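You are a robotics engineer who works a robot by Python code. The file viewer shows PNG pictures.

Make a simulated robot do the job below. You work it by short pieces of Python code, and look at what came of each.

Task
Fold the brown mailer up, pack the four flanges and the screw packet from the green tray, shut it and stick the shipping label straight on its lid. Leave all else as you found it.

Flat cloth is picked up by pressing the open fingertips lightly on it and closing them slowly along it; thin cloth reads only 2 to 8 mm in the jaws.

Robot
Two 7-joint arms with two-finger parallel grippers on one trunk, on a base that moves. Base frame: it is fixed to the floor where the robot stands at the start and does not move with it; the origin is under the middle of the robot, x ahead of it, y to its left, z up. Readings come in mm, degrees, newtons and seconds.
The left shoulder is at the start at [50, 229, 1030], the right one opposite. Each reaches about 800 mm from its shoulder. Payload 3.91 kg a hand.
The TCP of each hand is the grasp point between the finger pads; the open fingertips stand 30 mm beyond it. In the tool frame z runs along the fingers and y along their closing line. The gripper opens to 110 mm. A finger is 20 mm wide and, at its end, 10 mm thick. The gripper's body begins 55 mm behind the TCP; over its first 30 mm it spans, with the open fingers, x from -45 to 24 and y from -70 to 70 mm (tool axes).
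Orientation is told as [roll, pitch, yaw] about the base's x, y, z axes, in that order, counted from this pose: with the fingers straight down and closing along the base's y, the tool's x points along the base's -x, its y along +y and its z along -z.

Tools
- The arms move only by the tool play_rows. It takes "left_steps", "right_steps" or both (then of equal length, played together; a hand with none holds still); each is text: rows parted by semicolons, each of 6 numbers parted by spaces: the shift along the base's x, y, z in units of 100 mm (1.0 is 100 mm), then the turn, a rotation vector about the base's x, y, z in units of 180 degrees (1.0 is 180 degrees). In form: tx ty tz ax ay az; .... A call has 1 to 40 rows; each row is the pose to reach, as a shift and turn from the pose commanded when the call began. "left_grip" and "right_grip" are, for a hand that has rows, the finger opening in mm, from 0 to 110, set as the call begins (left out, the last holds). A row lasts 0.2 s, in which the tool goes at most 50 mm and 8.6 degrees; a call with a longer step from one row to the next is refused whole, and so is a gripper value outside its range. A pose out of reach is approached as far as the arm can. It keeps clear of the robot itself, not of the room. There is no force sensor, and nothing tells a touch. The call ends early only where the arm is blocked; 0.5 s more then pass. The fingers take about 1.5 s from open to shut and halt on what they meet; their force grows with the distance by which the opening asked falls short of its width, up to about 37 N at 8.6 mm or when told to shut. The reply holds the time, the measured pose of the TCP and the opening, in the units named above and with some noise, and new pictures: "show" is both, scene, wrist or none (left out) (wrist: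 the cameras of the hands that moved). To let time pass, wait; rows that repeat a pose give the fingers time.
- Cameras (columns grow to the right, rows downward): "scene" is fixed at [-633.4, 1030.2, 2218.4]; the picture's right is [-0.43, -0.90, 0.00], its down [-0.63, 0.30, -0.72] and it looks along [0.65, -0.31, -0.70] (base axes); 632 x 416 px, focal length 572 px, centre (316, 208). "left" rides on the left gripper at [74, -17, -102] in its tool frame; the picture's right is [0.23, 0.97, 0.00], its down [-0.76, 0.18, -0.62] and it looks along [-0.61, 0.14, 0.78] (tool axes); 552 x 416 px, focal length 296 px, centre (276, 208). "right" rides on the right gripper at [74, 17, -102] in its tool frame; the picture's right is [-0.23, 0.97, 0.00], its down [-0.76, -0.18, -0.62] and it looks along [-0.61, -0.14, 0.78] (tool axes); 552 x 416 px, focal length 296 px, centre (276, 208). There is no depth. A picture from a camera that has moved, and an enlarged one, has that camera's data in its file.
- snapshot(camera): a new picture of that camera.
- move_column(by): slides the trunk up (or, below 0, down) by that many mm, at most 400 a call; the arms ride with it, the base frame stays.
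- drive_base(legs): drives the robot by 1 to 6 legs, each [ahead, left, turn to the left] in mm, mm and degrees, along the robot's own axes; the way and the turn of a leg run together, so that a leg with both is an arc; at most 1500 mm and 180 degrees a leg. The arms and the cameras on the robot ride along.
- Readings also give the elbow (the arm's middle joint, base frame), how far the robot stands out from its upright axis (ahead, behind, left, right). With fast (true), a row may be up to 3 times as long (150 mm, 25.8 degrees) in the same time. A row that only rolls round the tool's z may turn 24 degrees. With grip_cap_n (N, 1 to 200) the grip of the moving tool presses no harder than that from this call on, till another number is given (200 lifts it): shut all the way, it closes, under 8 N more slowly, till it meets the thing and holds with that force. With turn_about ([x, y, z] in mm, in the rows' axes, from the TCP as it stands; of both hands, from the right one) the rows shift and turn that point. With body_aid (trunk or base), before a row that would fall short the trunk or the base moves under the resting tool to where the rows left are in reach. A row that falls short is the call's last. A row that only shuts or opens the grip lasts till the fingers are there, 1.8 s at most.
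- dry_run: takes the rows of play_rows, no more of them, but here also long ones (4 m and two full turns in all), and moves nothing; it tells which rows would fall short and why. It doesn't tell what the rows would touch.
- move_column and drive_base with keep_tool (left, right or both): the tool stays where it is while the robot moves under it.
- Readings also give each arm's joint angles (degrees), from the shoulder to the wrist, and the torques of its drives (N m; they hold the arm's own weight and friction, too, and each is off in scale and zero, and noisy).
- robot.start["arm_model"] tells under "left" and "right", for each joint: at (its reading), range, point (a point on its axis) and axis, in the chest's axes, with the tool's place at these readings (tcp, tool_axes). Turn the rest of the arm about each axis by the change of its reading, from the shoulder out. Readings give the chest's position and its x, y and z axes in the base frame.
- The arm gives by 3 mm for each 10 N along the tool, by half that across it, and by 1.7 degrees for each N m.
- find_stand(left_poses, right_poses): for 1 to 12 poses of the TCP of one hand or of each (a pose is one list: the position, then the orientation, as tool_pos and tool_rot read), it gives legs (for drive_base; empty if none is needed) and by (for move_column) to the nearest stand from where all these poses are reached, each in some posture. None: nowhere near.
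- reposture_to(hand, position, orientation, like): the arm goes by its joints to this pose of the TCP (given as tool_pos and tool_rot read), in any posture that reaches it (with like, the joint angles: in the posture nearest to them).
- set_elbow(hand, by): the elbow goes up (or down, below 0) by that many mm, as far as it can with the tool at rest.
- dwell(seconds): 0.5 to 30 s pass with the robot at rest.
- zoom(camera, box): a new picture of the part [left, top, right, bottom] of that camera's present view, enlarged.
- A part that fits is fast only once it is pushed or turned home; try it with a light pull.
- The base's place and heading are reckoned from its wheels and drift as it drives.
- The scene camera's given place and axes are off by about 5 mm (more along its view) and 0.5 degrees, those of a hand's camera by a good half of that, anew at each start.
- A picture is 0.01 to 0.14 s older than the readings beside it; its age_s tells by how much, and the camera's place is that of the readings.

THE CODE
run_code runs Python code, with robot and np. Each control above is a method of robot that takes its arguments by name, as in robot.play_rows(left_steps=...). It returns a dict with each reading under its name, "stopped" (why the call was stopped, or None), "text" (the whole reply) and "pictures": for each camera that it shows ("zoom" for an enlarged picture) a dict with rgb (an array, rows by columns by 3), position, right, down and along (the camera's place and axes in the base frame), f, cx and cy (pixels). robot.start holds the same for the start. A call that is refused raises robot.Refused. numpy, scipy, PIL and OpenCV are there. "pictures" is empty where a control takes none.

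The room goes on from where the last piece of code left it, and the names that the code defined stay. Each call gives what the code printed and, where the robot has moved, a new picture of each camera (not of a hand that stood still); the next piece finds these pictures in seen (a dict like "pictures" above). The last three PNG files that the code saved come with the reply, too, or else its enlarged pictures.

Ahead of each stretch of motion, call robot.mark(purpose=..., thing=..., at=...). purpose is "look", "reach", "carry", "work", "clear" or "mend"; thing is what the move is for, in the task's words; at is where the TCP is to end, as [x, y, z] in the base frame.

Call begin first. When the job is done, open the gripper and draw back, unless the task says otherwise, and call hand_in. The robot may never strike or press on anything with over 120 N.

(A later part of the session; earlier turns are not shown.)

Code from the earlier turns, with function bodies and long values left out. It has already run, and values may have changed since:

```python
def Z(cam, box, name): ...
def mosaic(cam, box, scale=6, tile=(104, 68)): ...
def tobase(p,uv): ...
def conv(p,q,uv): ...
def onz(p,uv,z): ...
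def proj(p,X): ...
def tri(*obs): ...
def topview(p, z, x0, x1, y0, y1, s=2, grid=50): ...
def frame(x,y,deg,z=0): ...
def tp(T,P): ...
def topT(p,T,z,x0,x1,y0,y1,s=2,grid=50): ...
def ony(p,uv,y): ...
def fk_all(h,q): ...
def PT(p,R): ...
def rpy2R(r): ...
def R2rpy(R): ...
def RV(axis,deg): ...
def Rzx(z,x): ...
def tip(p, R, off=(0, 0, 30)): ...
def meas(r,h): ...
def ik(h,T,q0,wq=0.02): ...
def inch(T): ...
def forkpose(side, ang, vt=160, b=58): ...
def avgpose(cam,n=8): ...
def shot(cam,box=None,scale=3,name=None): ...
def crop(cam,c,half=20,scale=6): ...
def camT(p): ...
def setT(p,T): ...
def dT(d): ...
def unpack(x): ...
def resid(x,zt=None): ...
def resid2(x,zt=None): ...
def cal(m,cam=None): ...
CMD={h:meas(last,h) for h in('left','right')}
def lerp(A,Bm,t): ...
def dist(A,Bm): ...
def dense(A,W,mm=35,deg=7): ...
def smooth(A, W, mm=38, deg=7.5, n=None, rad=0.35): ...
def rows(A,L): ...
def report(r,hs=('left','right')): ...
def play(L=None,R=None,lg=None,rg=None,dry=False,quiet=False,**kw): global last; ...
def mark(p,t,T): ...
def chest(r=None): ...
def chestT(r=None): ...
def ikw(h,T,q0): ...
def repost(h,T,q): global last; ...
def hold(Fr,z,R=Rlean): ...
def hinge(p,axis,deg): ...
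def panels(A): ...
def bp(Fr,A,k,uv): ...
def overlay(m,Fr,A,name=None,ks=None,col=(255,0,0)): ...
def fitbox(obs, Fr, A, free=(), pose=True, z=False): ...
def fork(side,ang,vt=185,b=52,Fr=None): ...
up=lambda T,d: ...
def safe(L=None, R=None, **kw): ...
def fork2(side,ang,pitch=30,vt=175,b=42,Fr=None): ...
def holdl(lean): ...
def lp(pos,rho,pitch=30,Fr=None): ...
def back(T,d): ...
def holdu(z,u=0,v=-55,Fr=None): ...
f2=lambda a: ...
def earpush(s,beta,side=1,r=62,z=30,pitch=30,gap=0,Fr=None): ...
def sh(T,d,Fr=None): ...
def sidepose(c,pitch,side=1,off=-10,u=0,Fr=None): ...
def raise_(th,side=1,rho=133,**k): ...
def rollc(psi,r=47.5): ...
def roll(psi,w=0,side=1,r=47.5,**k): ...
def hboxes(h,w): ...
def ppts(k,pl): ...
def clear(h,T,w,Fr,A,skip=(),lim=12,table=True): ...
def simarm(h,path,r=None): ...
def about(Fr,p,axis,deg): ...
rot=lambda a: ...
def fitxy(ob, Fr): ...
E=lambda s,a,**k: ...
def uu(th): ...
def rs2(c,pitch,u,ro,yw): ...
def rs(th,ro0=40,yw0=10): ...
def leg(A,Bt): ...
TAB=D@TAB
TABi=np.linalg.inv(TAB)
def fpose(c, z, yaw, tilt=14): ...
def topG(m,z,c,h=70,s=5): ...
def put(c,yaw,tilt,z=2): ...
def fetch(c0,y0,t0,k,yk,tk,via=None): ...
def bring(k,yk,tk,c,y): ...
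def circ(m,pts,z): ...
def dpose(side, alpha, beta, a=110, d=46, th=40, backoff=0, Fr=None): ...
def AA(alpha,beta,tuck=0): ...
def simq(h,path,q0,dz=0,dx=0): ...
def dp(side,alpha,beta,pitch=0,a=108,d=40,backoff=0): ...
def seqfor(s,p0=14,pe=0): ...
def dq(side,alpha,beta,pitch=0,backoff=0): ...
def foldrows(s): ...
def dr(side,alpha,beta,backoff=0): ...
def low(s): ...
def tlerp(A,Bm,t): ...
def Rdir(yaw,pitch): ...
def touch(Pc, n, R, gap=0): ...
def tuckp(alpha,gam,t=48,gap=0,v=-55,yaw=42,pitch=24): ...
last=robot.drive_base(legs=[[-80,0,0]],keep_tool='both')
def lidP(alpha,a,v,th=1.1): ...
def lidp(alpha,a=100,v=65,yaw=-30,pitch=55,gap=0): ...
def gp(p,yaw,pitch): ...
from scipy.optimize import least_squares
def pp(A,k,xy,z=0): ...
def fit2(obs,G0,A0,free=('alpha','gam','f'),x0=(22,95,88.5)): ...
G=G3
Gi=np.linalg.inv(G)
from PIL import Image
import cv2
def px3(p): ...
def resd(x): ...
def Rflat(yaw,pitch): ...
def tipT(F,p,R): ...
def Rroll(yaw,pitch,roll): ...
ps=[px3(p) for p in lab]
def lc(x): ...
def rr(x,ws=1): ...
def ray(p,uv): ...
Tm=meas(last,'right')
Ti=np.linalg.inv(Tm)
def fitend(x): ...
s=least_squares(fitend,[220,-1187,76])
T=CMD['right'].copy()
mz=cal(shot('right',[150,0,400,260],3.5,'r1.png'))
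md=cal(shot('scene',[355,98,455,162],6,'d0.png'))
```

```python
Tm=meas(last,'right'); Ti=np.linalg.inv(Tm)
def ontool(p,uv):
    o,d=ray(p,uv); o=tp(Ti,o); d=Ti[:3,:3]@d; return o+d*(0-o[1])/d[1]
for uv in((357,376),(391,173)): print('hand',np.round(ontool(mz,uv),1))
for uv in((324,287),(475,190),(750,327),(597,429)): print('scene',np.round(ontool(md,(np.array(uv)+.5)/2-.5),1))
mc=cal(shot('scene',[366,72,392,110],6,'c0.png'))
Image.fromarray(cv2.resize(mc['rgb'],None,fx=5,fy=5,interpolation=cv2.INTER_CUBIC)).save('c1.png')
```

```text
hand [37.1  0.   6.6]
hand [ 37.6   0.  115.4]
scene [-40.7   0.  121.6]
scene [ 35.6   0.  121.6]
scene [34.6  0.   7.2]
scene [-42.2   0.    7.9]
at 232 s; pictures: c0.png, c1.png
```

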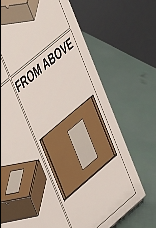

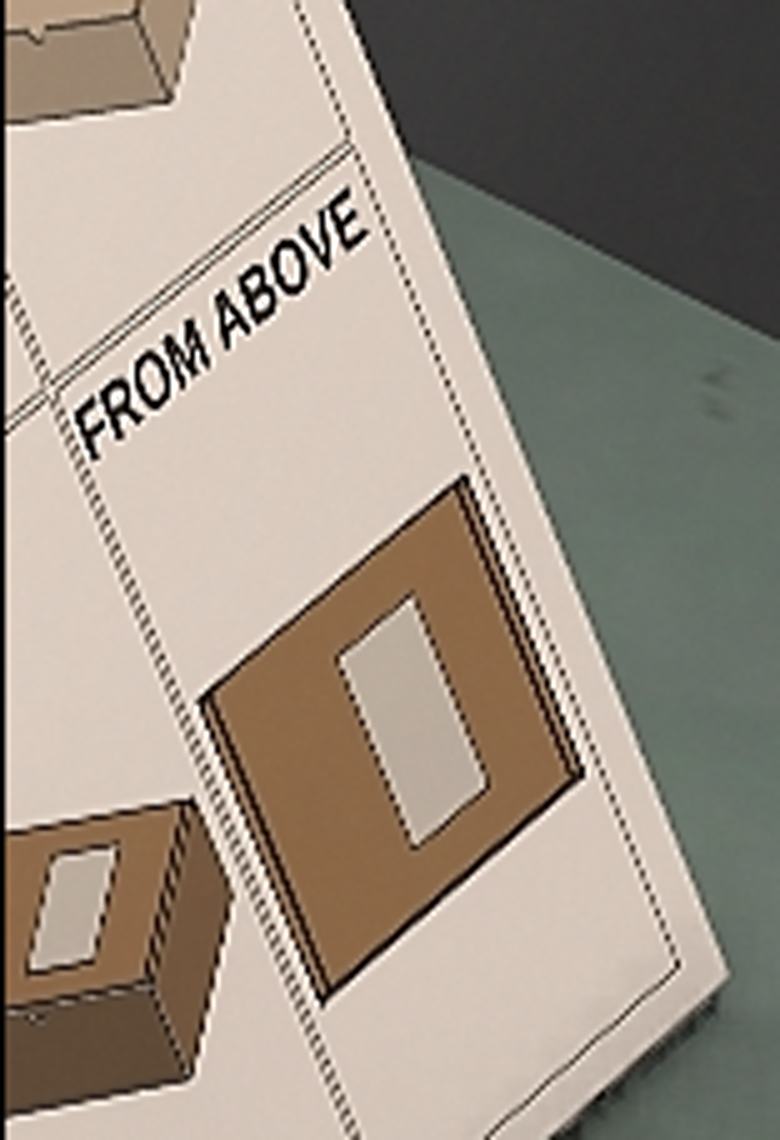

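```python
Hc=cv2.getPerspectiveTransform(np.float32([(201,700),(465,476),(585,774),(322,1001)]),np.float32([(90.5,134),(90.5,-134),(-90.5,-134),(-90.5,134)]))
print(np.round(cv2.perspectiveTransform(np.float32([[(337,658),(414,594),(490,786),(415,850)]]),Hc)[0],1))
FAR=np.array([-1.5,0,121.0])   # middle of the label's far edge, tool frame
def labT(u,v,z,yaw,pitch):
    T=np.eye(4); T[:3,:3]=Rroll(yaw,pitch,-90); T[:3,3]=np.array([u,v,z])-T[:3,:3]@FAR; return G@T
CMD['right']=meas(last,'right')
Th=labT(56.7,-20,79.6+14,0.3,10)
W=[tipT(TAB,[165,-1080,135],Rroll(0,12,-90)),tipT(TAB,[150,-950,145],Rroll(0,14,-90)),tipT(TAB,[150,-720,150],Rroll(0,12,-90)),sh(Th,[0,-35,15]),Th]
R3=smooth(CMD['right'],W,mm=45)
for T,x in zip(R3,simq('right',R3,np.array(last['right_joint angles']))): print(np.round(tp(TABi@T,[0,0,30])),x[0],x[1],np.round(tp(TABi@G,x[2])),clear('right',T,0,G,AA(0,90,90),lim=30)[:3],np.round(tp(Gi@T,FAR)))
print(play(R=R3+[sh(Th,[0,0,-14]),sh(Th,[-45,0,-10]),sh(Th,[-80,-40,20])],dry=True)['text'])
```

```text
[[ 57.4  18.9]
 [ 56.7 -59. ]
 [-59.1 -58. ]
 [-58.8  18.3]]
[  189. -1163.   129.] [-3. 75.  1. 74. -7. 15. -8.] 0.0 [ -314. -1072.   180.] [] [  84. -669.  121.]
[  177. -1123.   132.] [-26.  80.  19.  87.  -7.   5.  -3.] 0.0 [ -334. -1078.   208.] [] [  72. -628.  117.]
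[  166. -1082.   135.] [-60.  83.  48.  98.   7.  -4. -12.] 0.1 [ -345. -1083.   236.] [] [  61. -588.  114.]
[  160. -1041.   138.] [-62.  82.  51. 107.  10. -12. -15.] 0.0 [ -348. -1083.   236.] [] [  56. -546.  116.]
[ 156. -999.  141.] [-61.  83.  50. 114.   8. -20. -12.] 0.0 [ -344. -1083.   238.] [] [  52. -504.  118.]
[ 151. -957.  144.] [-60.  85.  49. 121.   5. -29.  -7.] 0.0 [ -332. -1083.   244.] [] [  48. -462.  120.]
[ 150. -915.  146.] [-62.  91.  48. 126.   0. -38.   0.] 0.0 [ -306. -1082.   258.] [] [  48. -420.  122.]
[ 150. -872.  147.] [-64.  98.  48. 129.  -2. -47.   7.] 0.0 [ -271. -1076.   274.] [] [  49. -378.  123.]
[ 150. -830.  148.] [-64. 107.  47. 132.  -3. -57.  14.] 0.0 [ -228. -1062.   294.] [] [  50. -336.  125.]
[ 150. -788.  149.] [-64. 118.  46. 133.  -2. -66.  20.] 0.0 [ -183. -1037.   317.] [] [  51. -293.  126.]
[ 150. -746.  149.] [-64. 129.  46. 133.   1. -74.  26.] 0.0 [ -139. -1000.   339.] [] [  52. -251.  128.]
[ 150. -703.  148.] [-64. 141.  46. 131.   6. -80.  32.] 0.0 [-103. -953.  357.] [] [  53. -209.  127.]
[ 150. -661.  142.] [-64. 145.  48. 131.   9. -80.  33.] 20.1 [ -91. -933.  363.] [] [  54. -166.  122.]
[ 149. -619.  136.] [-64. 145.  51. 131.  10. -78.  31.] 52.6 [ -91. -933.  364.] [] [  55. -123.  117.]
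[ 149. -577.  130.] [-64. 145.  53. 131.  11. -75.  29.] 85.7 [ -91. -932.  365.] [] [ 56. -81. 112.]
[ 149. -536.  120.] [-64. 145.  54. 131.  12. -72.  28.] 120.5 [ -91. -932.  365.] [(30, 'lid', 'tip+')] [ 57. -39. 102.]
[ 148. -517.  112.] [-64. 145.  55. 131.  12. -70.  28.] 138.5 [ -91. -932.  365.] [(22, 'lid', 'shank+'), (22, 'lid', 'tip+'), (26, 'tuck', 'shank+')] [ 57. -20.  94.]
right hand would fall short: row 13, 14, 15, 16, 17, 18, 19, 20 (row 13: joint 1, 2 at its end (1 is at the shoulder); short by 12.0 mm and 0.0 degrees; another posture of the arm reaches the last pose; with body_aid the robot looks for a place from which the rows are in reach)
right hand would fall short: row 13, 14, 15, 16, 17, 18, 19, 20 (row 13: joint 1, 2 at its end (1 is at the shoulder); short by 12.0 mm and 0.0 degrees; another posture of the arm reaches the last pose; with body_aid the robot looks for a place from which the rows are in reach)
at 232 s; pictures: scene
```

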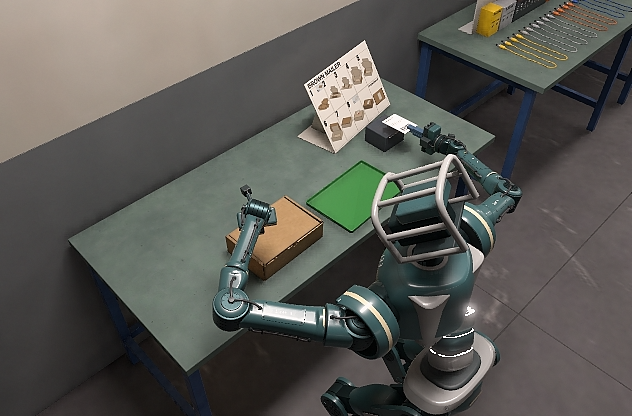

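```python
tail=[sh(Th,[0,0,-14]),sh(Th,[-45,0,-10]),sh(Th,[-80,-40,20])]
opts={}
for nm,(x1,z1,p1,x2,z2,p2) in {'a':(200,175,14,190,200,16),'b':(205,190,16,190,230,18),'c':(225,160,12,215,180,14),'d':(200,210,18,180,260,20)}.items():
    W=[tipT(TAB,[x1,-1100,z1],Rroll(0,p1,-90)),tipT(TAB,[x2,-950,z2],Rroll(0,p2,-90)),tipT(TAB,[170,-720,z2-15],Rroll(0,13,-90)),sh(Th,[0,-35,20]),Th]
    R3=smooth(CMD['right'],W,mm=45); opts[nm]=R3
    sq=simq('right',R3,np.array(last['right_joint angles']))
    print(nm,len(R3),[ (int(x[0][0]),int(x[0][4]),int(x[0][5])) for x in sq[:9]],sq[-1][0],round(max(float(x[1]) for x in sq),1))
    play(R=R3+tail,dry=True)
```

```text
a 17 [(2, -7, 15), (-6, -1, 5), (-5, 4, -2), (-4, 6, -10), (-8, 8, -17), (-14, 10, -25), (-22, 8, -33), (-30, 6, -42), (-37, 6, -50)] [-64. 145.  55. 131.  12. -70.  28.] 138.5
right hand would fall short: row 14, 15, 16, 17, 18, 19, 20 (row 14: joint 1, 2 at its end (1 is at the shoulder); short by 46.0 mm and 1.0 degrees; another posture of the arm reaches the last pose; with body_aid the robot looks for a place from which the rows are in reach)
b 18 [(3, -7, 15), (10, -15, 7), (16, -91, 14), (17, -114, 19), (18, -126, 26), (24, -132, 38), (30, -137, 48), (34, -145, 56), (37, -152, 63)] [  82.   16.  -86.  110. -162.   92.  170.] 97.8
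right hand would fall short: row 12, 13, 14, 15, 16, 17, 18, 19, 20, 21 (row 12: joint 5, 7 at its end (1 is at the shoulder); short by 11.0 mm and 1.0 degrees; another posture of the arm reaches the last pose; with body_aid the robot looks for a place from which the rows are in reach)
c 17 [(6, -8, 15), (23, -14, 6), (14, -106, 18), (12, -125, 27), (14, -136, 36), (17, -144, 44), (19, -151, 50), (21, -159, 56), (23, -162, 62)] [  82.   16.  -86.  110. -162.   92.  170.] 97.8
every row is in reach
d 18 [(3, -7, 15), (-6, -3, 7), (-7, 3, 4), (-5, 7, -1), (-4, 10, -7), (-4, 14, -12), (-5, 17, -18), (-9, 17, -27), (-15, 17, -35)] [-64. 145.  55. 131.  12. -70.  28.] 138.5
right hand would fall short: row 15, 16, 17, 18, 19, 20, 21 (row 15: joint 1, 2 at its end (1 is at the shoulder); short by 45.0 mm and 1.0 degrees; another posture of the arm reaches the last pose; with body_aid the robot looks for a place from which the rows are in reach)
at 232 s; pictures: scene
```

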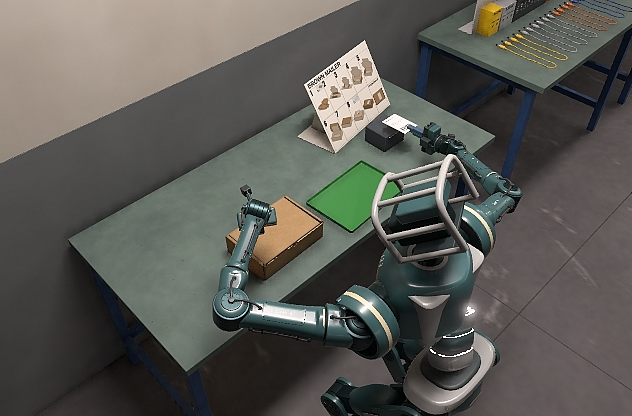

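```python
import io,contextlib
res={}
for x1 in(210,225,240):
  for z1 in(145,160,175):
    row=[]
    for p1 in(6,9,12,15,18):
        W=[tipT(TAB,[x1,-1100,z1],Rroll(0,p1,-90)),tipT(TAB,[x1-10,-950,z1+20],Rroll(0,p1+2,-90)),tipT(TAB,[170,-720,165],Rroll(0,13,-90)),sh(Th,[0,-35,20]),Th]
        R3=smooth(CMD['right'],W,mm=45); res[x1,z1,p1]=R3
        with contextlib.redirect_stdout(io.StringIO()): t=play(R=R3+tail,dry=True)['text']
        row.append('ok ' if 'every row' in t else ('sh ' if 'joint 1' in t else 'wr '))
    print(x1,z1,row)
```

```text
210 145 ['ok ', 'ok ', 'ok ', 'wr ', 'wr ']
210 160 ['ok ', 'ok ', 'ok ', 'wr ', 'wr ']
210 175 ['ok ', 'ok ', 'wr ', 'wr ', 'wr ']
225 145 ['ok ', 'ok ', 'ok ', 'ok ', 'wr ']
225 160 ['ok ', 'ok ', 'ok ', 'ok ', 'wr ']
225 175 ['ok ', 'ok ', 'ok ', 'wr ', 'wr ']
240 145 ['ok ', 'ok ', 'ok ', 'ok ', 'wr ']
240 160 ['ok ', 'ok ', 'ok ', 'ok ', 'wr ']
240 175 ['ok ', 'ok ', 'ok ', 'wr ', 'wr ']
at 232 s; pictures: scene
```

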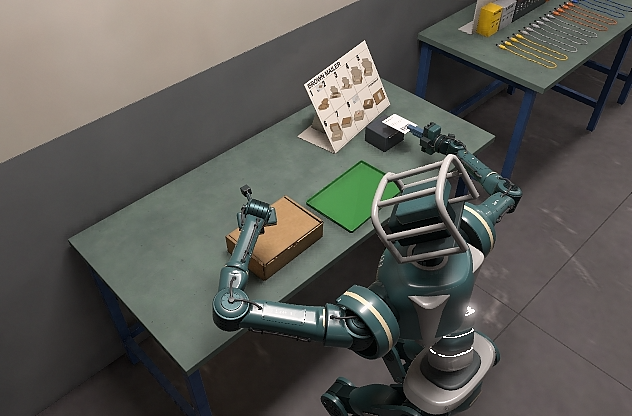

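```python
R3=res[225,145,9]
mark('carry','shipping label',Th)
r=safe(R=R3)
m=cal(shot('scene',[215,175,335,290],6,'s0.png'))
ml=cal(shot('left',[130,0,552,280],2.6,'l0.png'))
mr=cal(shot('right',[130,0,430,260],3,'r0.png'))
print(np.round(tp(Gi@meas(last,'right'),FAR),1), np.round(tp(TABi,last['right_elbow'])))
```

```text
left pos [538.5 689.3 969.9] err [ 0.37 -1.09 -1.87] ang 0.4 w 0.0 q [ 102   44  -90  102   84  -64 -152] elb [ 182  878 1091]
right pos [542.6 568.9 895.9] err [-0.68  0.94 -0.91] ang 0.5 w 0.0 q [ 53  12 -76 110 -23 -91 -16] elb [445 221 860]
t 235.8 stopped None chest [70.6, 375.5, 1039.4]
[ 56.3 -19.4  92.1] [ -88. -813.   80.]
at 236 s; pictures: scene, right, s0.png, l0.png, r0.png
```

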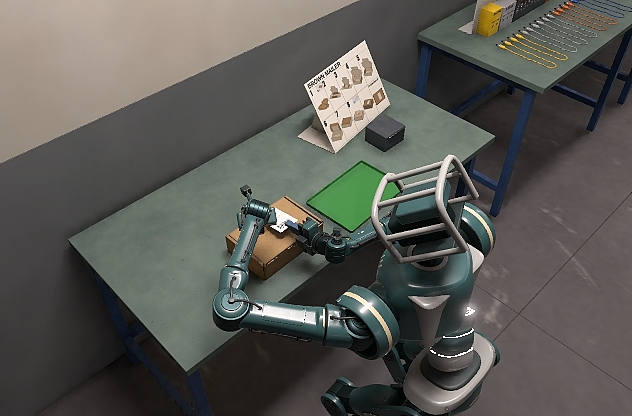

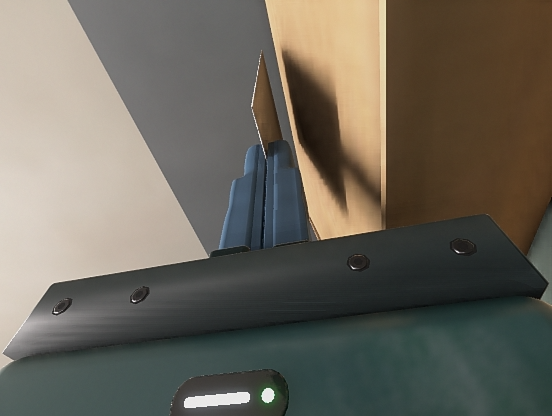

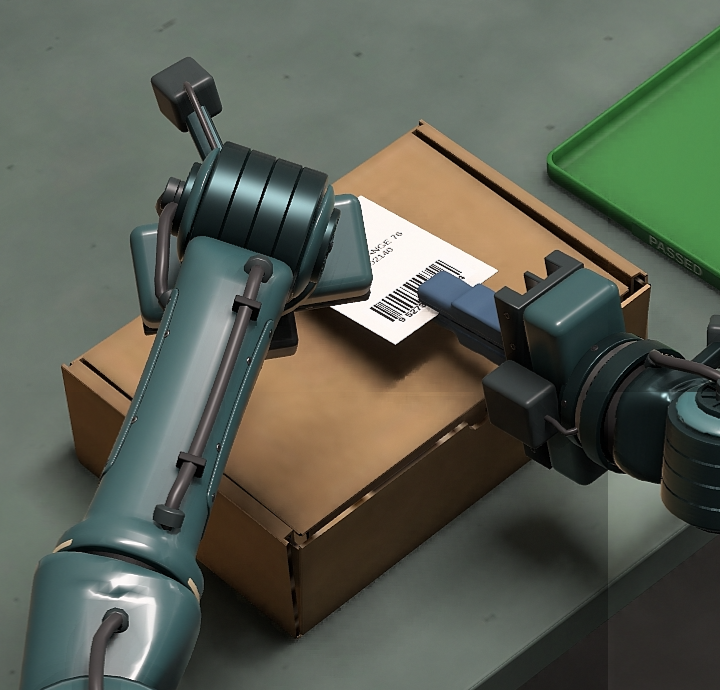

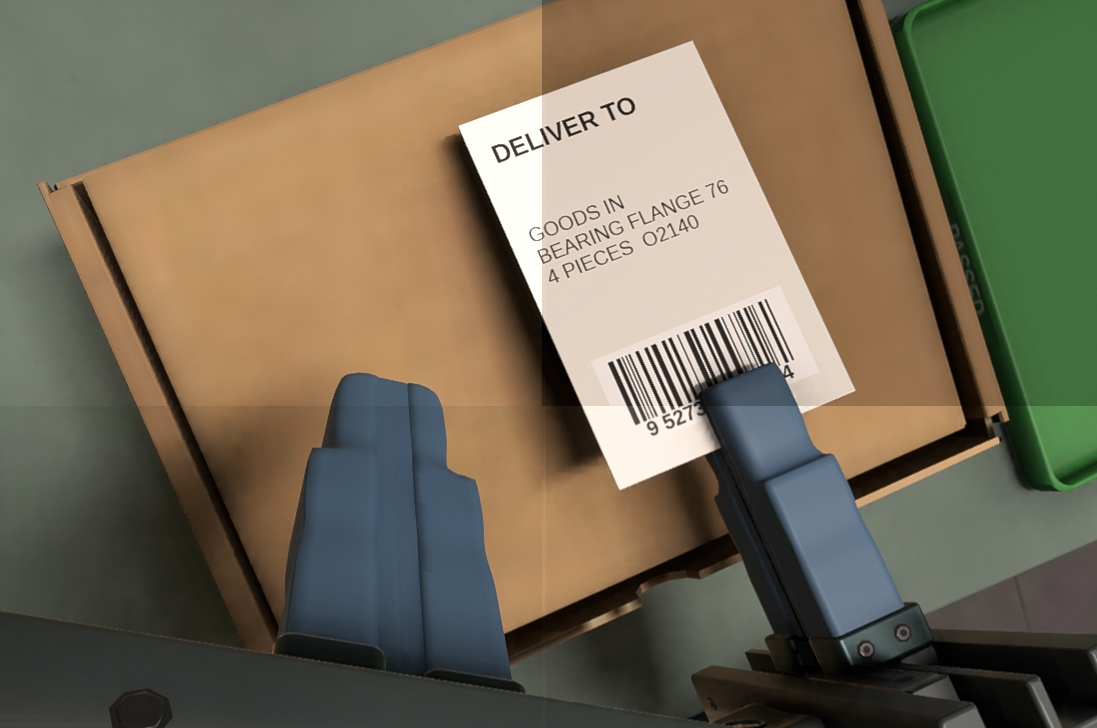

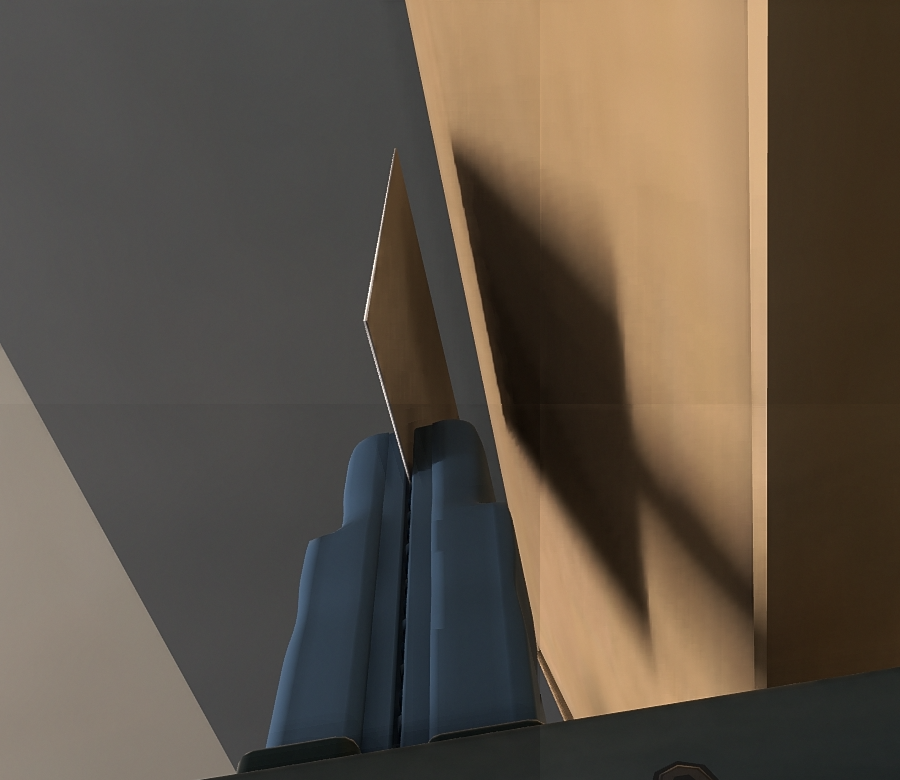

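```python
Tm=meas(last,'right'); Ti=np.linalg.inv(Tm)
Lc=np.array([tp(Gi@Tm,ontool(ml,uv)) for uv in((459,127),(693,41),(855,390),(619,489))]); print(np.round(Lc,1))
zl=G[2,3]+79.3
E={k:np.array([tp(Gi,onz(ml,uv,zl)) for uv in v]) for k,v in {'left':((86,183),(276,622)),'right':((847,1),(966,427)),'front':((966,427),(506,634)),'back':((86,177),(530,2))}.items()}
def ang(a,b): d=b-a; return (np.degrees(np.arctan2(d[1],d[0]))+45)%90-45
for k,v in E.items(): print(k,np.round(v,1).tolist(),round(ang(*v),2))
print('label',[round(ang(Lc[i],Lc[(i+1)%4]),2) for i in range(4)], np.round(Lc.mean(0),1))
# heights from the right camera: label's far right corner, lid's back edge
o,d=ray(mr,(395,148)); o=tp(Gi,o); d=Gi[:3,:3]@d; print('far right corner',np.round(o+d*(Lc[1,0]-o[0])/d[0],1))
for uv in((407,2),(506,428)):
    o,d=ray(mr,uv); o=tp(Gi,o); d=Gi[:3,:3]@d; print('back edge',np.round(o+d*(90-o[0])/d[0],1))
for uv in((749,10),(753,680)):
    o,d=ray(mr,uv); o=tp(Gi,o); d=Gi[:3,:3]@d; print('front',np.round(o+d*(-85-o[0])/d[0],1),np.round(o+d*(-92.5-o[0])/d[0],1))
```

```text
[[ 63.5  21.2  90.4]
 [ 63.8 -55.7  91. ]
 [-49.3 -55.4 111.5]
 [-49.4  21.2 111. ]]
left [[87.6, 126.9, 79.3], [-51.9, 125.7, 79.3]] 0.49
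right [[63.2, -118.8, 79.3], [-81.9, -116.3, 79.3]] -0.99
front [[-81.9, -116.3, 79.3], [-84.5, 59.6, 79.3]] 0.85
back [[89.2, 126.3, 79.3], [94.5, -17.6, 79.3]] 2.1
label [np.float64(0.16), np.float64(-0.12), np.float64(0.08), np.float64(-0.01)] [  7.2 -17.2 101. ]
far right corner [ 63.8 -57.2  90.6]
back edge [ 90.  -82.5  77.3]
back edge [90.  33.9 73. ]
front [-85.  -85.3  73.7] [-92.5 -86.4  77.2]
front [-85.   -7.3  73.4] [-92.5 -15.3  77. ]
at 236 s; pictures: none, as the robot has not moved
```

```python
Tpl=labT(56.7-4,-20+1.5,79.6+1.7,0.8,10)
def dab(u,z,pitch=60): return tipT(G,[u+7,-19,z],Rdir(0.5,pitch))
L4=smooth(CMD['left'],[tipT(G,[40,0,128],Rdir(-6,59)),dab(41,100)],mm=35)+[dab(41,89),dab(41,83.2)]
R4=[sh(Tpl,[0,0,5]),Tpl]; R4+=[Tpl]*(len(L4)-2)
for T,x in zip(L4,simq('left',L4,np.array(last['left_joint angles']))): print(np.round(tp(Gi@T,[0,0,30])),x[0],x[1],np.round(x[2]))
mark('work','shipping label',Tpl)
r=safe(L=L4,R=R4,lg=34)
m=cal(shot('scene',[215,175,335,290],6,'s0.png'))
ml=cal(shot('left',[100,0,552,280],2.4,'l0.png'))
mr=cal(shot('right',[130,0,430,260],3,'r0.png'))
print(np.round(tp(Gi@meas(last,'right'),FAR),1), np.round(tp(Gi@meas(last,'left'),[0,0,30]),1), np.round(tp(TABi,last['right_elbow'])),last['left_joint torques'])
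```

```text
[ -3.  74. 160.] [ 102.   42.  -91.  100.   83.  -66. -147.] 0.0 [-282.  382.  310.]
[  9.  53. 151.] [ 102.   35.  -93.   96.   79.  -67. -137.] 0.0 [-263.  354.  313.]
[ 22.  31. 142.] [ 102.   29.  -94.   91.   76.  -70. -129.] 0.0 [-246.  322.  315.]
[ 35.  10. 132.] [ 102.   22.  -95.   85.   75.  -72. -122.] 0.0 [-232.  287.  316.]
[ 44. -10. 113.] [ 100.   15.  -97.   78.   73.  -74. -115.] 0.0 [-222.  252.  309.]
[ 48. -19. 100.] [  99.   12.  -97.   75.   72.  -74. -112.] 0.0 [-218.  237.  303.]
[ 48. -19.  89.] [  98.   12.  -98.   76.   72.  -73. -112.] 0.0 [-217.  237.  298.]
[ 48. -19.  83.] [  98.   12.  -98.   76.   71.  -73. -111.] 0.0 [-217.  237.  295.]
left pos [631.7 603.1 894.8] err [ 0.05 -1.06  3.42] ang 0.6 w 34.0 q [  98   12  -98   76   71  -73 -111] elb [ 308  755 1082]
right pos [538.1 566.7 883.8] err [-1.29 -0.29 -0.71] ang 0.3 w 0.0 q [ 53  13 -78 110 -24 -90 -14] elb [446 217 857]
t 237.8 stopped None chest [70.1, 375.4, 1039.4]
[ 51.3 -18.7  80.2] [ 47.9 -20.   86.8] [ -88. -818.   78.] [15.93, -0.11, 4.64, -0.04, 0.17, 0.12, -0.01]
at 238 s; pictures: scene, right, left, s0.png, l0.png, r0.png
```

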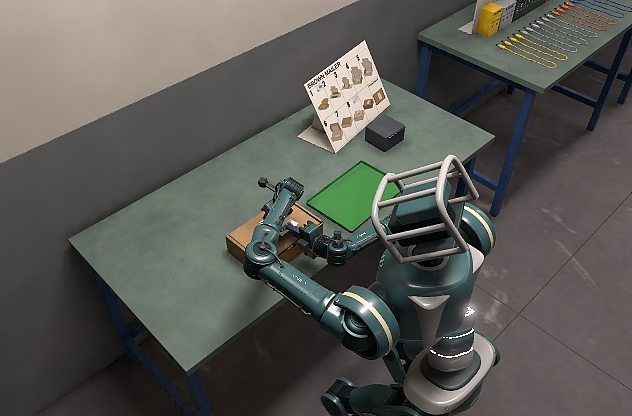

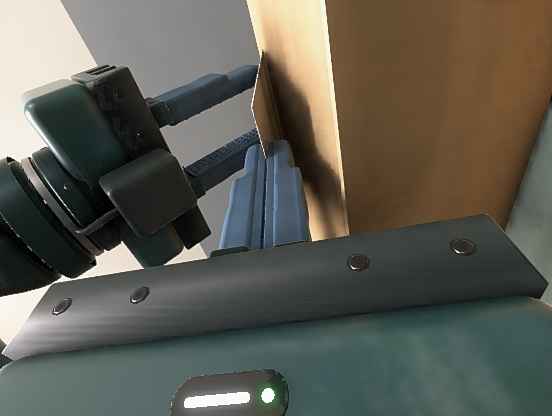

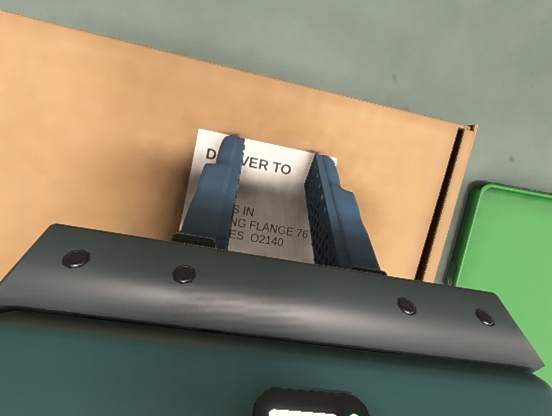

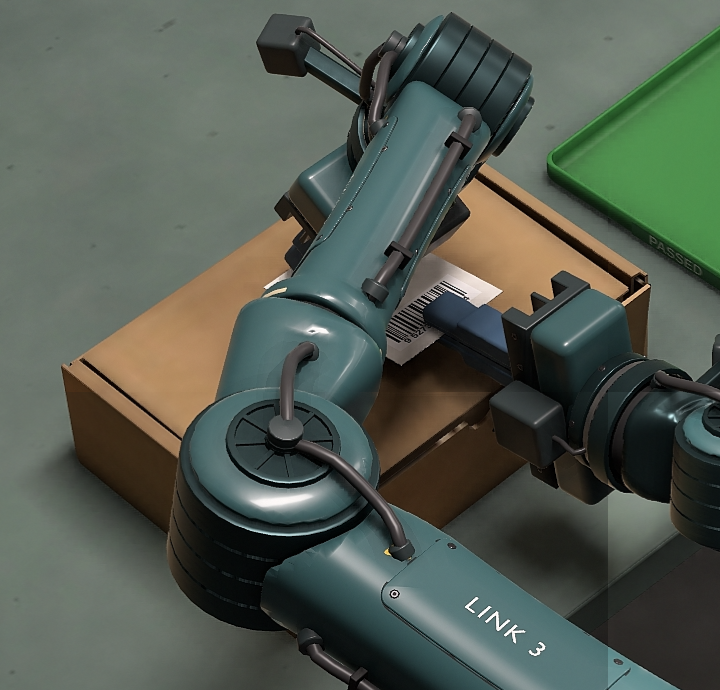

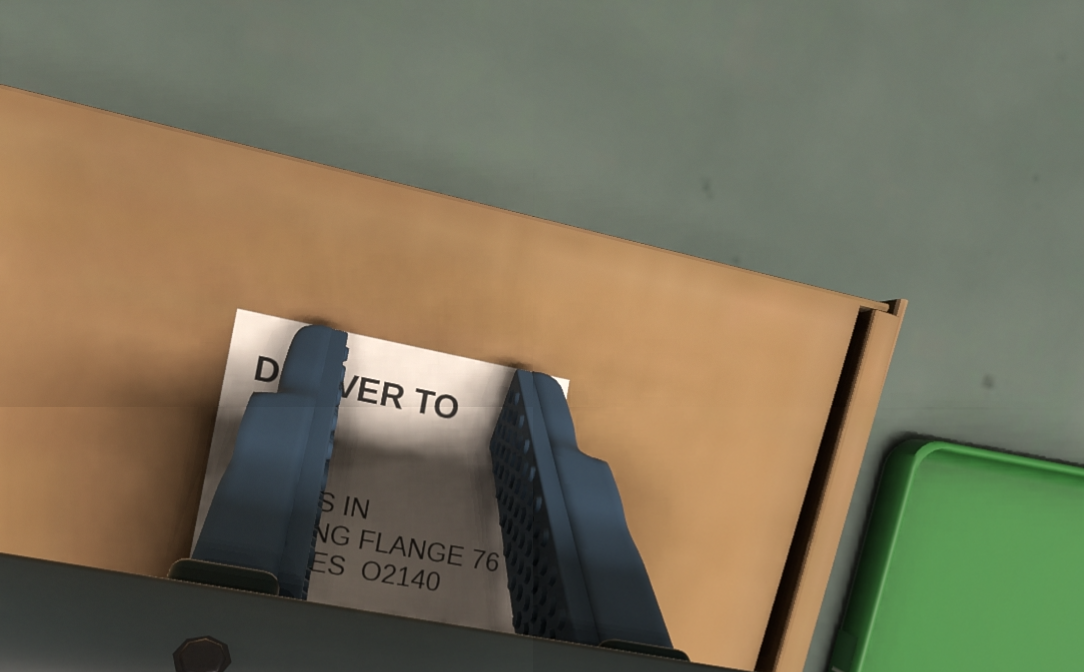

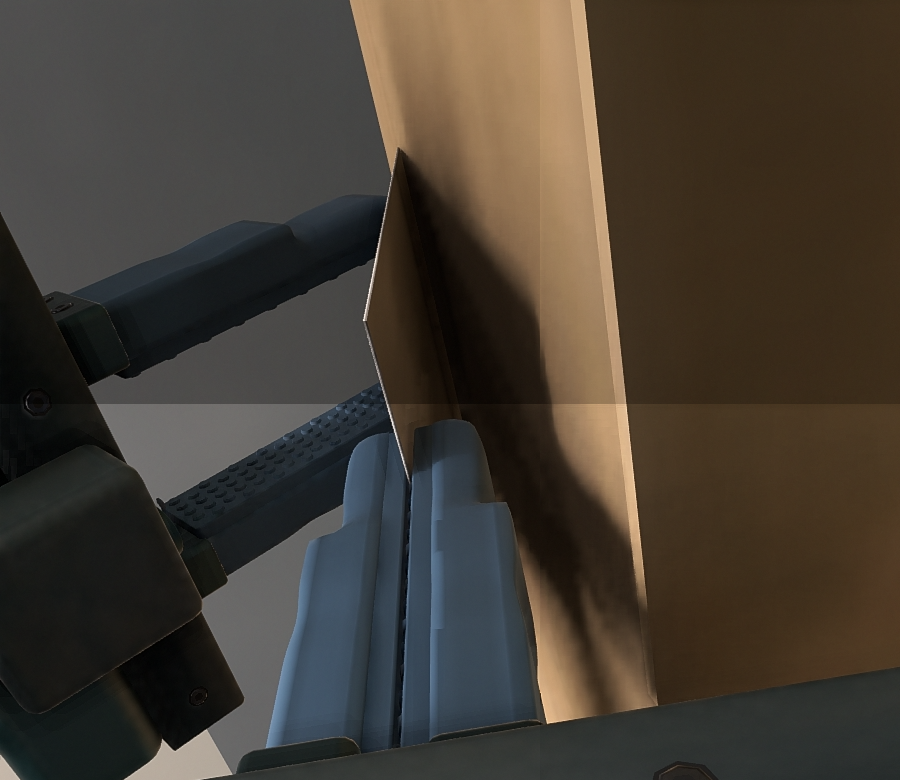

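```python
T0=CMD['right']
R5=[T0,back(T0,12),back(T0,30),sh(back(T0,55),[0,-12,2]),sh(back(T0,75),[0,-40,6])]
L5=[dab(41,83.0),dab(41,82.5),dab(41,81),dab(41,80),dab(41,80)]
mark('clear','shipping label',R5[-1])
r=safe(L=L5,R=R5,rg=7)
ml=cal(shot('left',[100,0,552,280],2.4,'l0.png'))
mr=cal(shot('right',[130,0,430,260],3,'r0.png'))
m=cal(shot('scene',[215,175,335,290],6,'s0.png'))
print(np.round(tp(Gi@meas(last,'left'),[0,0,30]),1), np.round(tp(TABi,last['right_elbow'])),last['left_joint torques'])
```

```text
left pos [630.8 602.6 890.8] err [-0.85 -1.56  2.62] ang 0.4 w 34.0 q [  98   12  -99   76   71  -72 -111] elb [ 306  756 1078]
right pos [483.5 503.4 902.6] err [-1.06  0.68 -0.94] ang 0.4 w 8.1 q [  50   19  -80  129  -27 -102  -18] elb [442 178 848]
t 240.0 stopped None chest [69.7, 375.3, 1039.7]
[ 46.8 -20.2  82.7] [-105. -852.   68.] [18.09, 0.41, 5.16, -0.63, -0.13, 0.09, -0.06]
at 240 s; pictures: scene, right, left, l0.png, r0.png, s0.png
```

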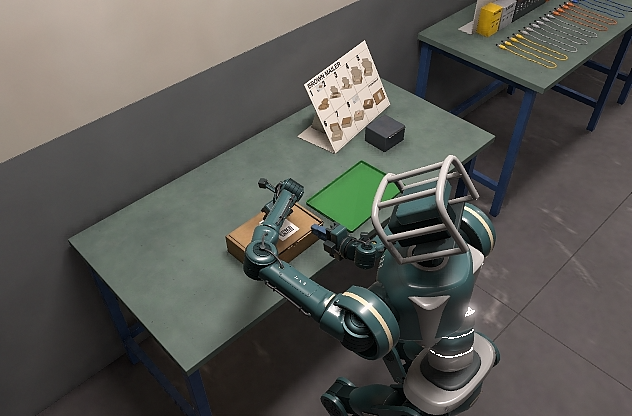

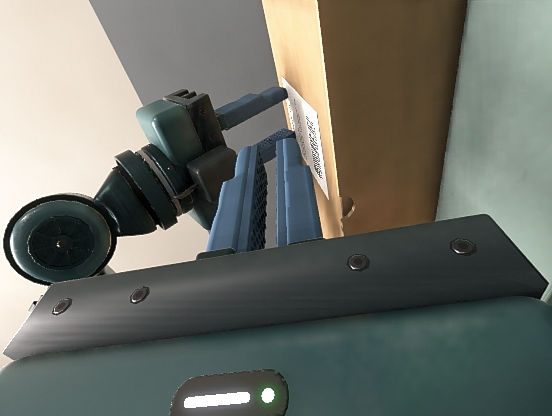

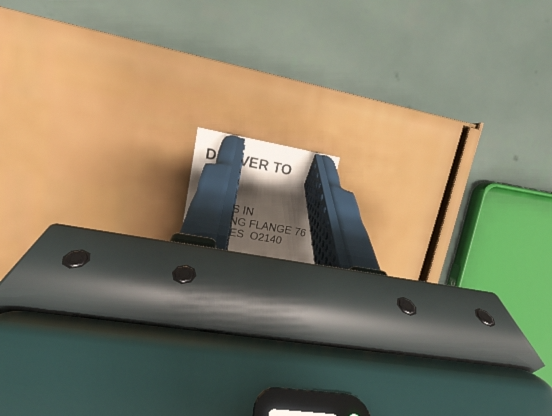

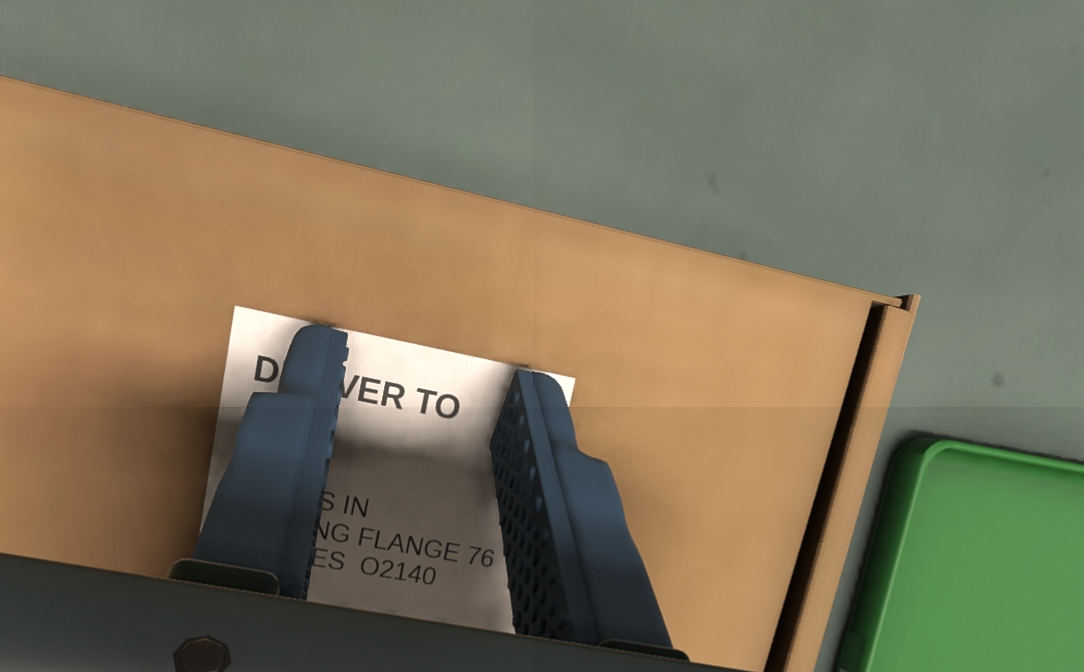

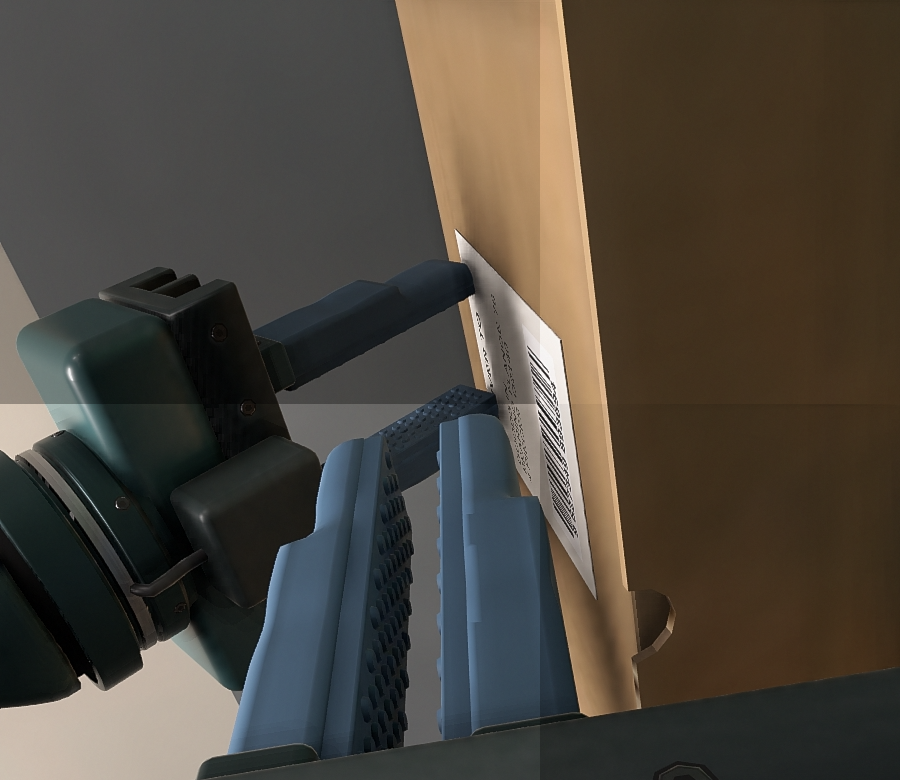

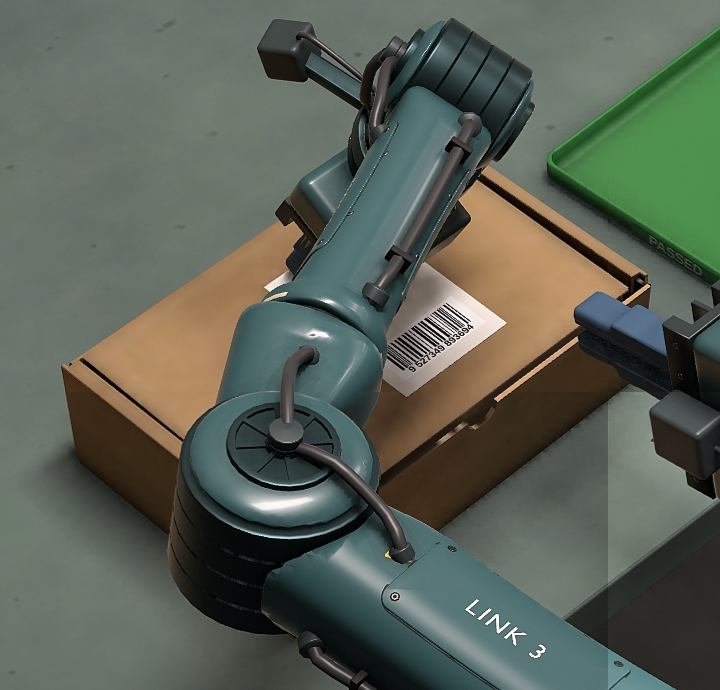

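```python
ml_b=ml; m_b=m
Rend=tipT(G,[-70,-235,175],Rroll(5,14,-70))
R6=smooth(CMD['right'],[tipT(G,[-105,-120,135],Rroll(2,11,-85)),Rend],mm=42)
n=len(R6)
L6=[dab(41,80)]+[dab(41-26*(i+1)/(n-1),81.3-0.3*(i+1)/(n-1)) for i in range(n-1)]
mark('work','shipping label',L6[-1])
r=safe(L=L6,R=R6,rg=60)
ml=cal(shot('left',[100,0,552,280],2.4,'l0.png'))
m=cal(shot('scene',[215,175,335,290],6,'s0.png'))
print(np.round(tp(Gi@meas(last,'left'),[0,0,30]),1), np.round(tp(TABi,last['right_elbow'])),last['left_joint torques'])
```

```text
left pos [609.8 593.1 891.2] err [ 2.51 -1.96  2.02] ang 0.5 w 34.0 q [  98   14  -99   83   70  -74 -106] elb [ 303  765 1078]
right pos [582.5 354.1 965.5] err [-1.92  0.73  1.04] ang 0.3 w 60.0 q [ 60  62 -65 141   7 -73 -35] elb [423 -22 966]
t 241.7 stopped None chest [70.1, 375.5, 1039.7]
[ 23.9 -21.8  83.2] [ -188. -1036.   186.] [18.54, -0.11, 6.4, 0.15, 0.43, -0.11, -0.06]
at 242 s; pictures: scene, right, left, l0.png, s0.png
```

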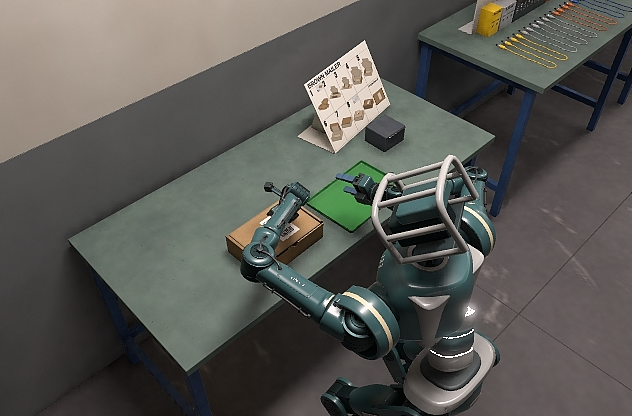

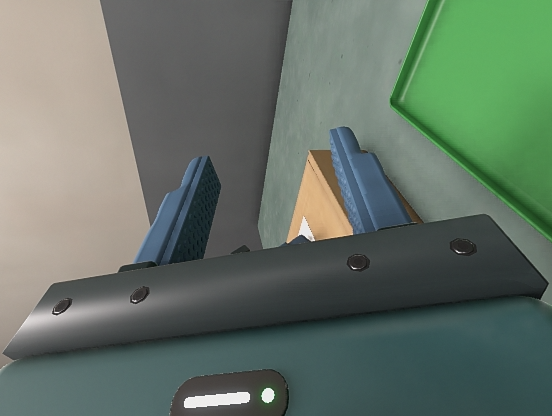

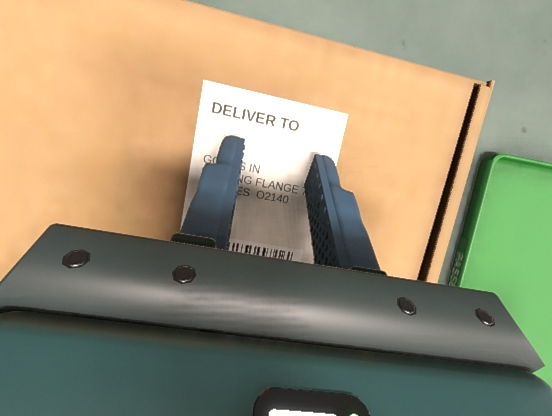

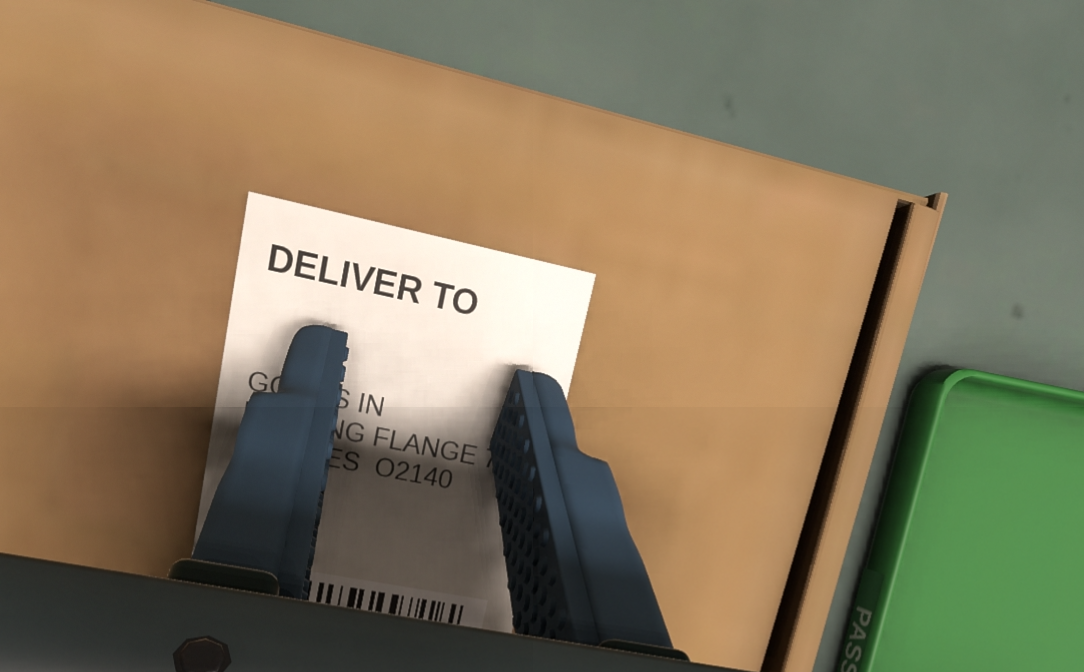

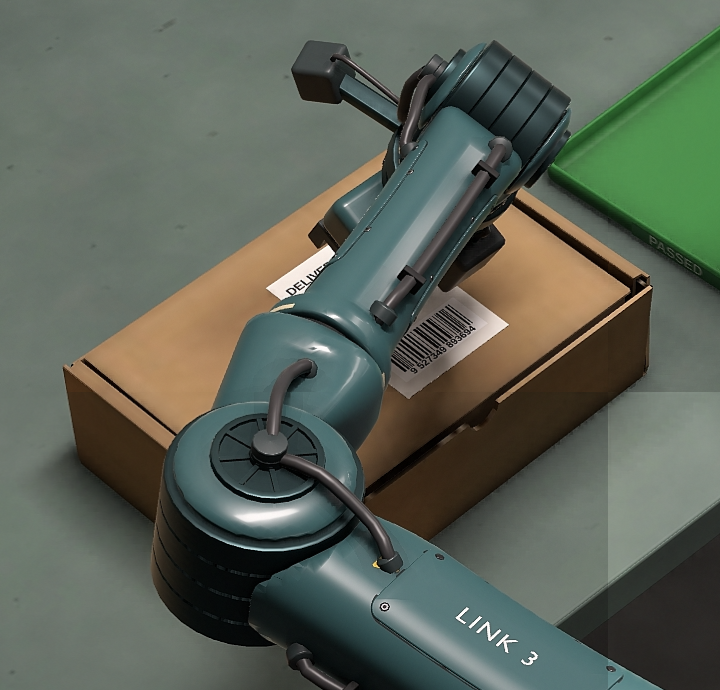

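```python
L7=[dab(3,81.3),dab(-13,81.0),dab(-29,80.6),dab(-44,80.2),dab(-44,78.3),dab(-44,78.3)]
mark('work','shipping label',L7[-1])
r=safe(L=L7)
print(np.round(tp(Gi@meas(last,'left'),[0,0,30]),1),last['left_joint torques'])
Lend=tipT(G,[-75,70,235],Rdir(-15,58))
L8=smooth(CMD['left'],[tipT(G,[-42,-15,120],Rdir(0,60)),Lend],mm=40)
mark('clear','mailer',Lend)
r=safe(L=L8)
ml=cal(shot('left',[60,0,552,300],2.2,'l0.png'))
m=cal(shot('scene',[215,175,335,290],6,'s0.png'))
mr=cal(shot('right',[220,100,460,260],4,'r0.png'))
```

```text
left pos [552.4 573.7 889.9] err [ 0.38 -0.72  3.42] ang 0.7 w 34.0 q [ 99  18 -98  98  67 -79 -96] elb [ 285  783 1085]
right pos [582.4 354.1 965.7] err [-2.02  0.73  1.24] ang 0.4 w 60.0 q [ 60  62 -65 141   7 -73 -34] elb [422 -22 965]
t 242.9 stopped None chest [70.1, 375.4, 1039.7]
[-36.6 -19.8  81.9] [13.96, -0.07, 4.79, 0.93, 0.81, 0.08, -0.03]
left pos [ 482.8  648.1 1043.5] err [-0.66 -0.25  0.86] ang 0.2 w 34.0 q [ 113   40  -86  110   86  -84 -123] elb [ 190  857 1139]
right pos [582.6 354.2 965.4] err [-1.82  0.83  0.94] ang 0.4 w 60.0 q [ 60  62 -65 141   7 -73 -34] elb [423 -23 964]
t 244.7 stopped None chest [70.1, 375.4, 1040.6]
at 245 s; pictures: scene, left, l0.png, s0.png, r0.png
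```

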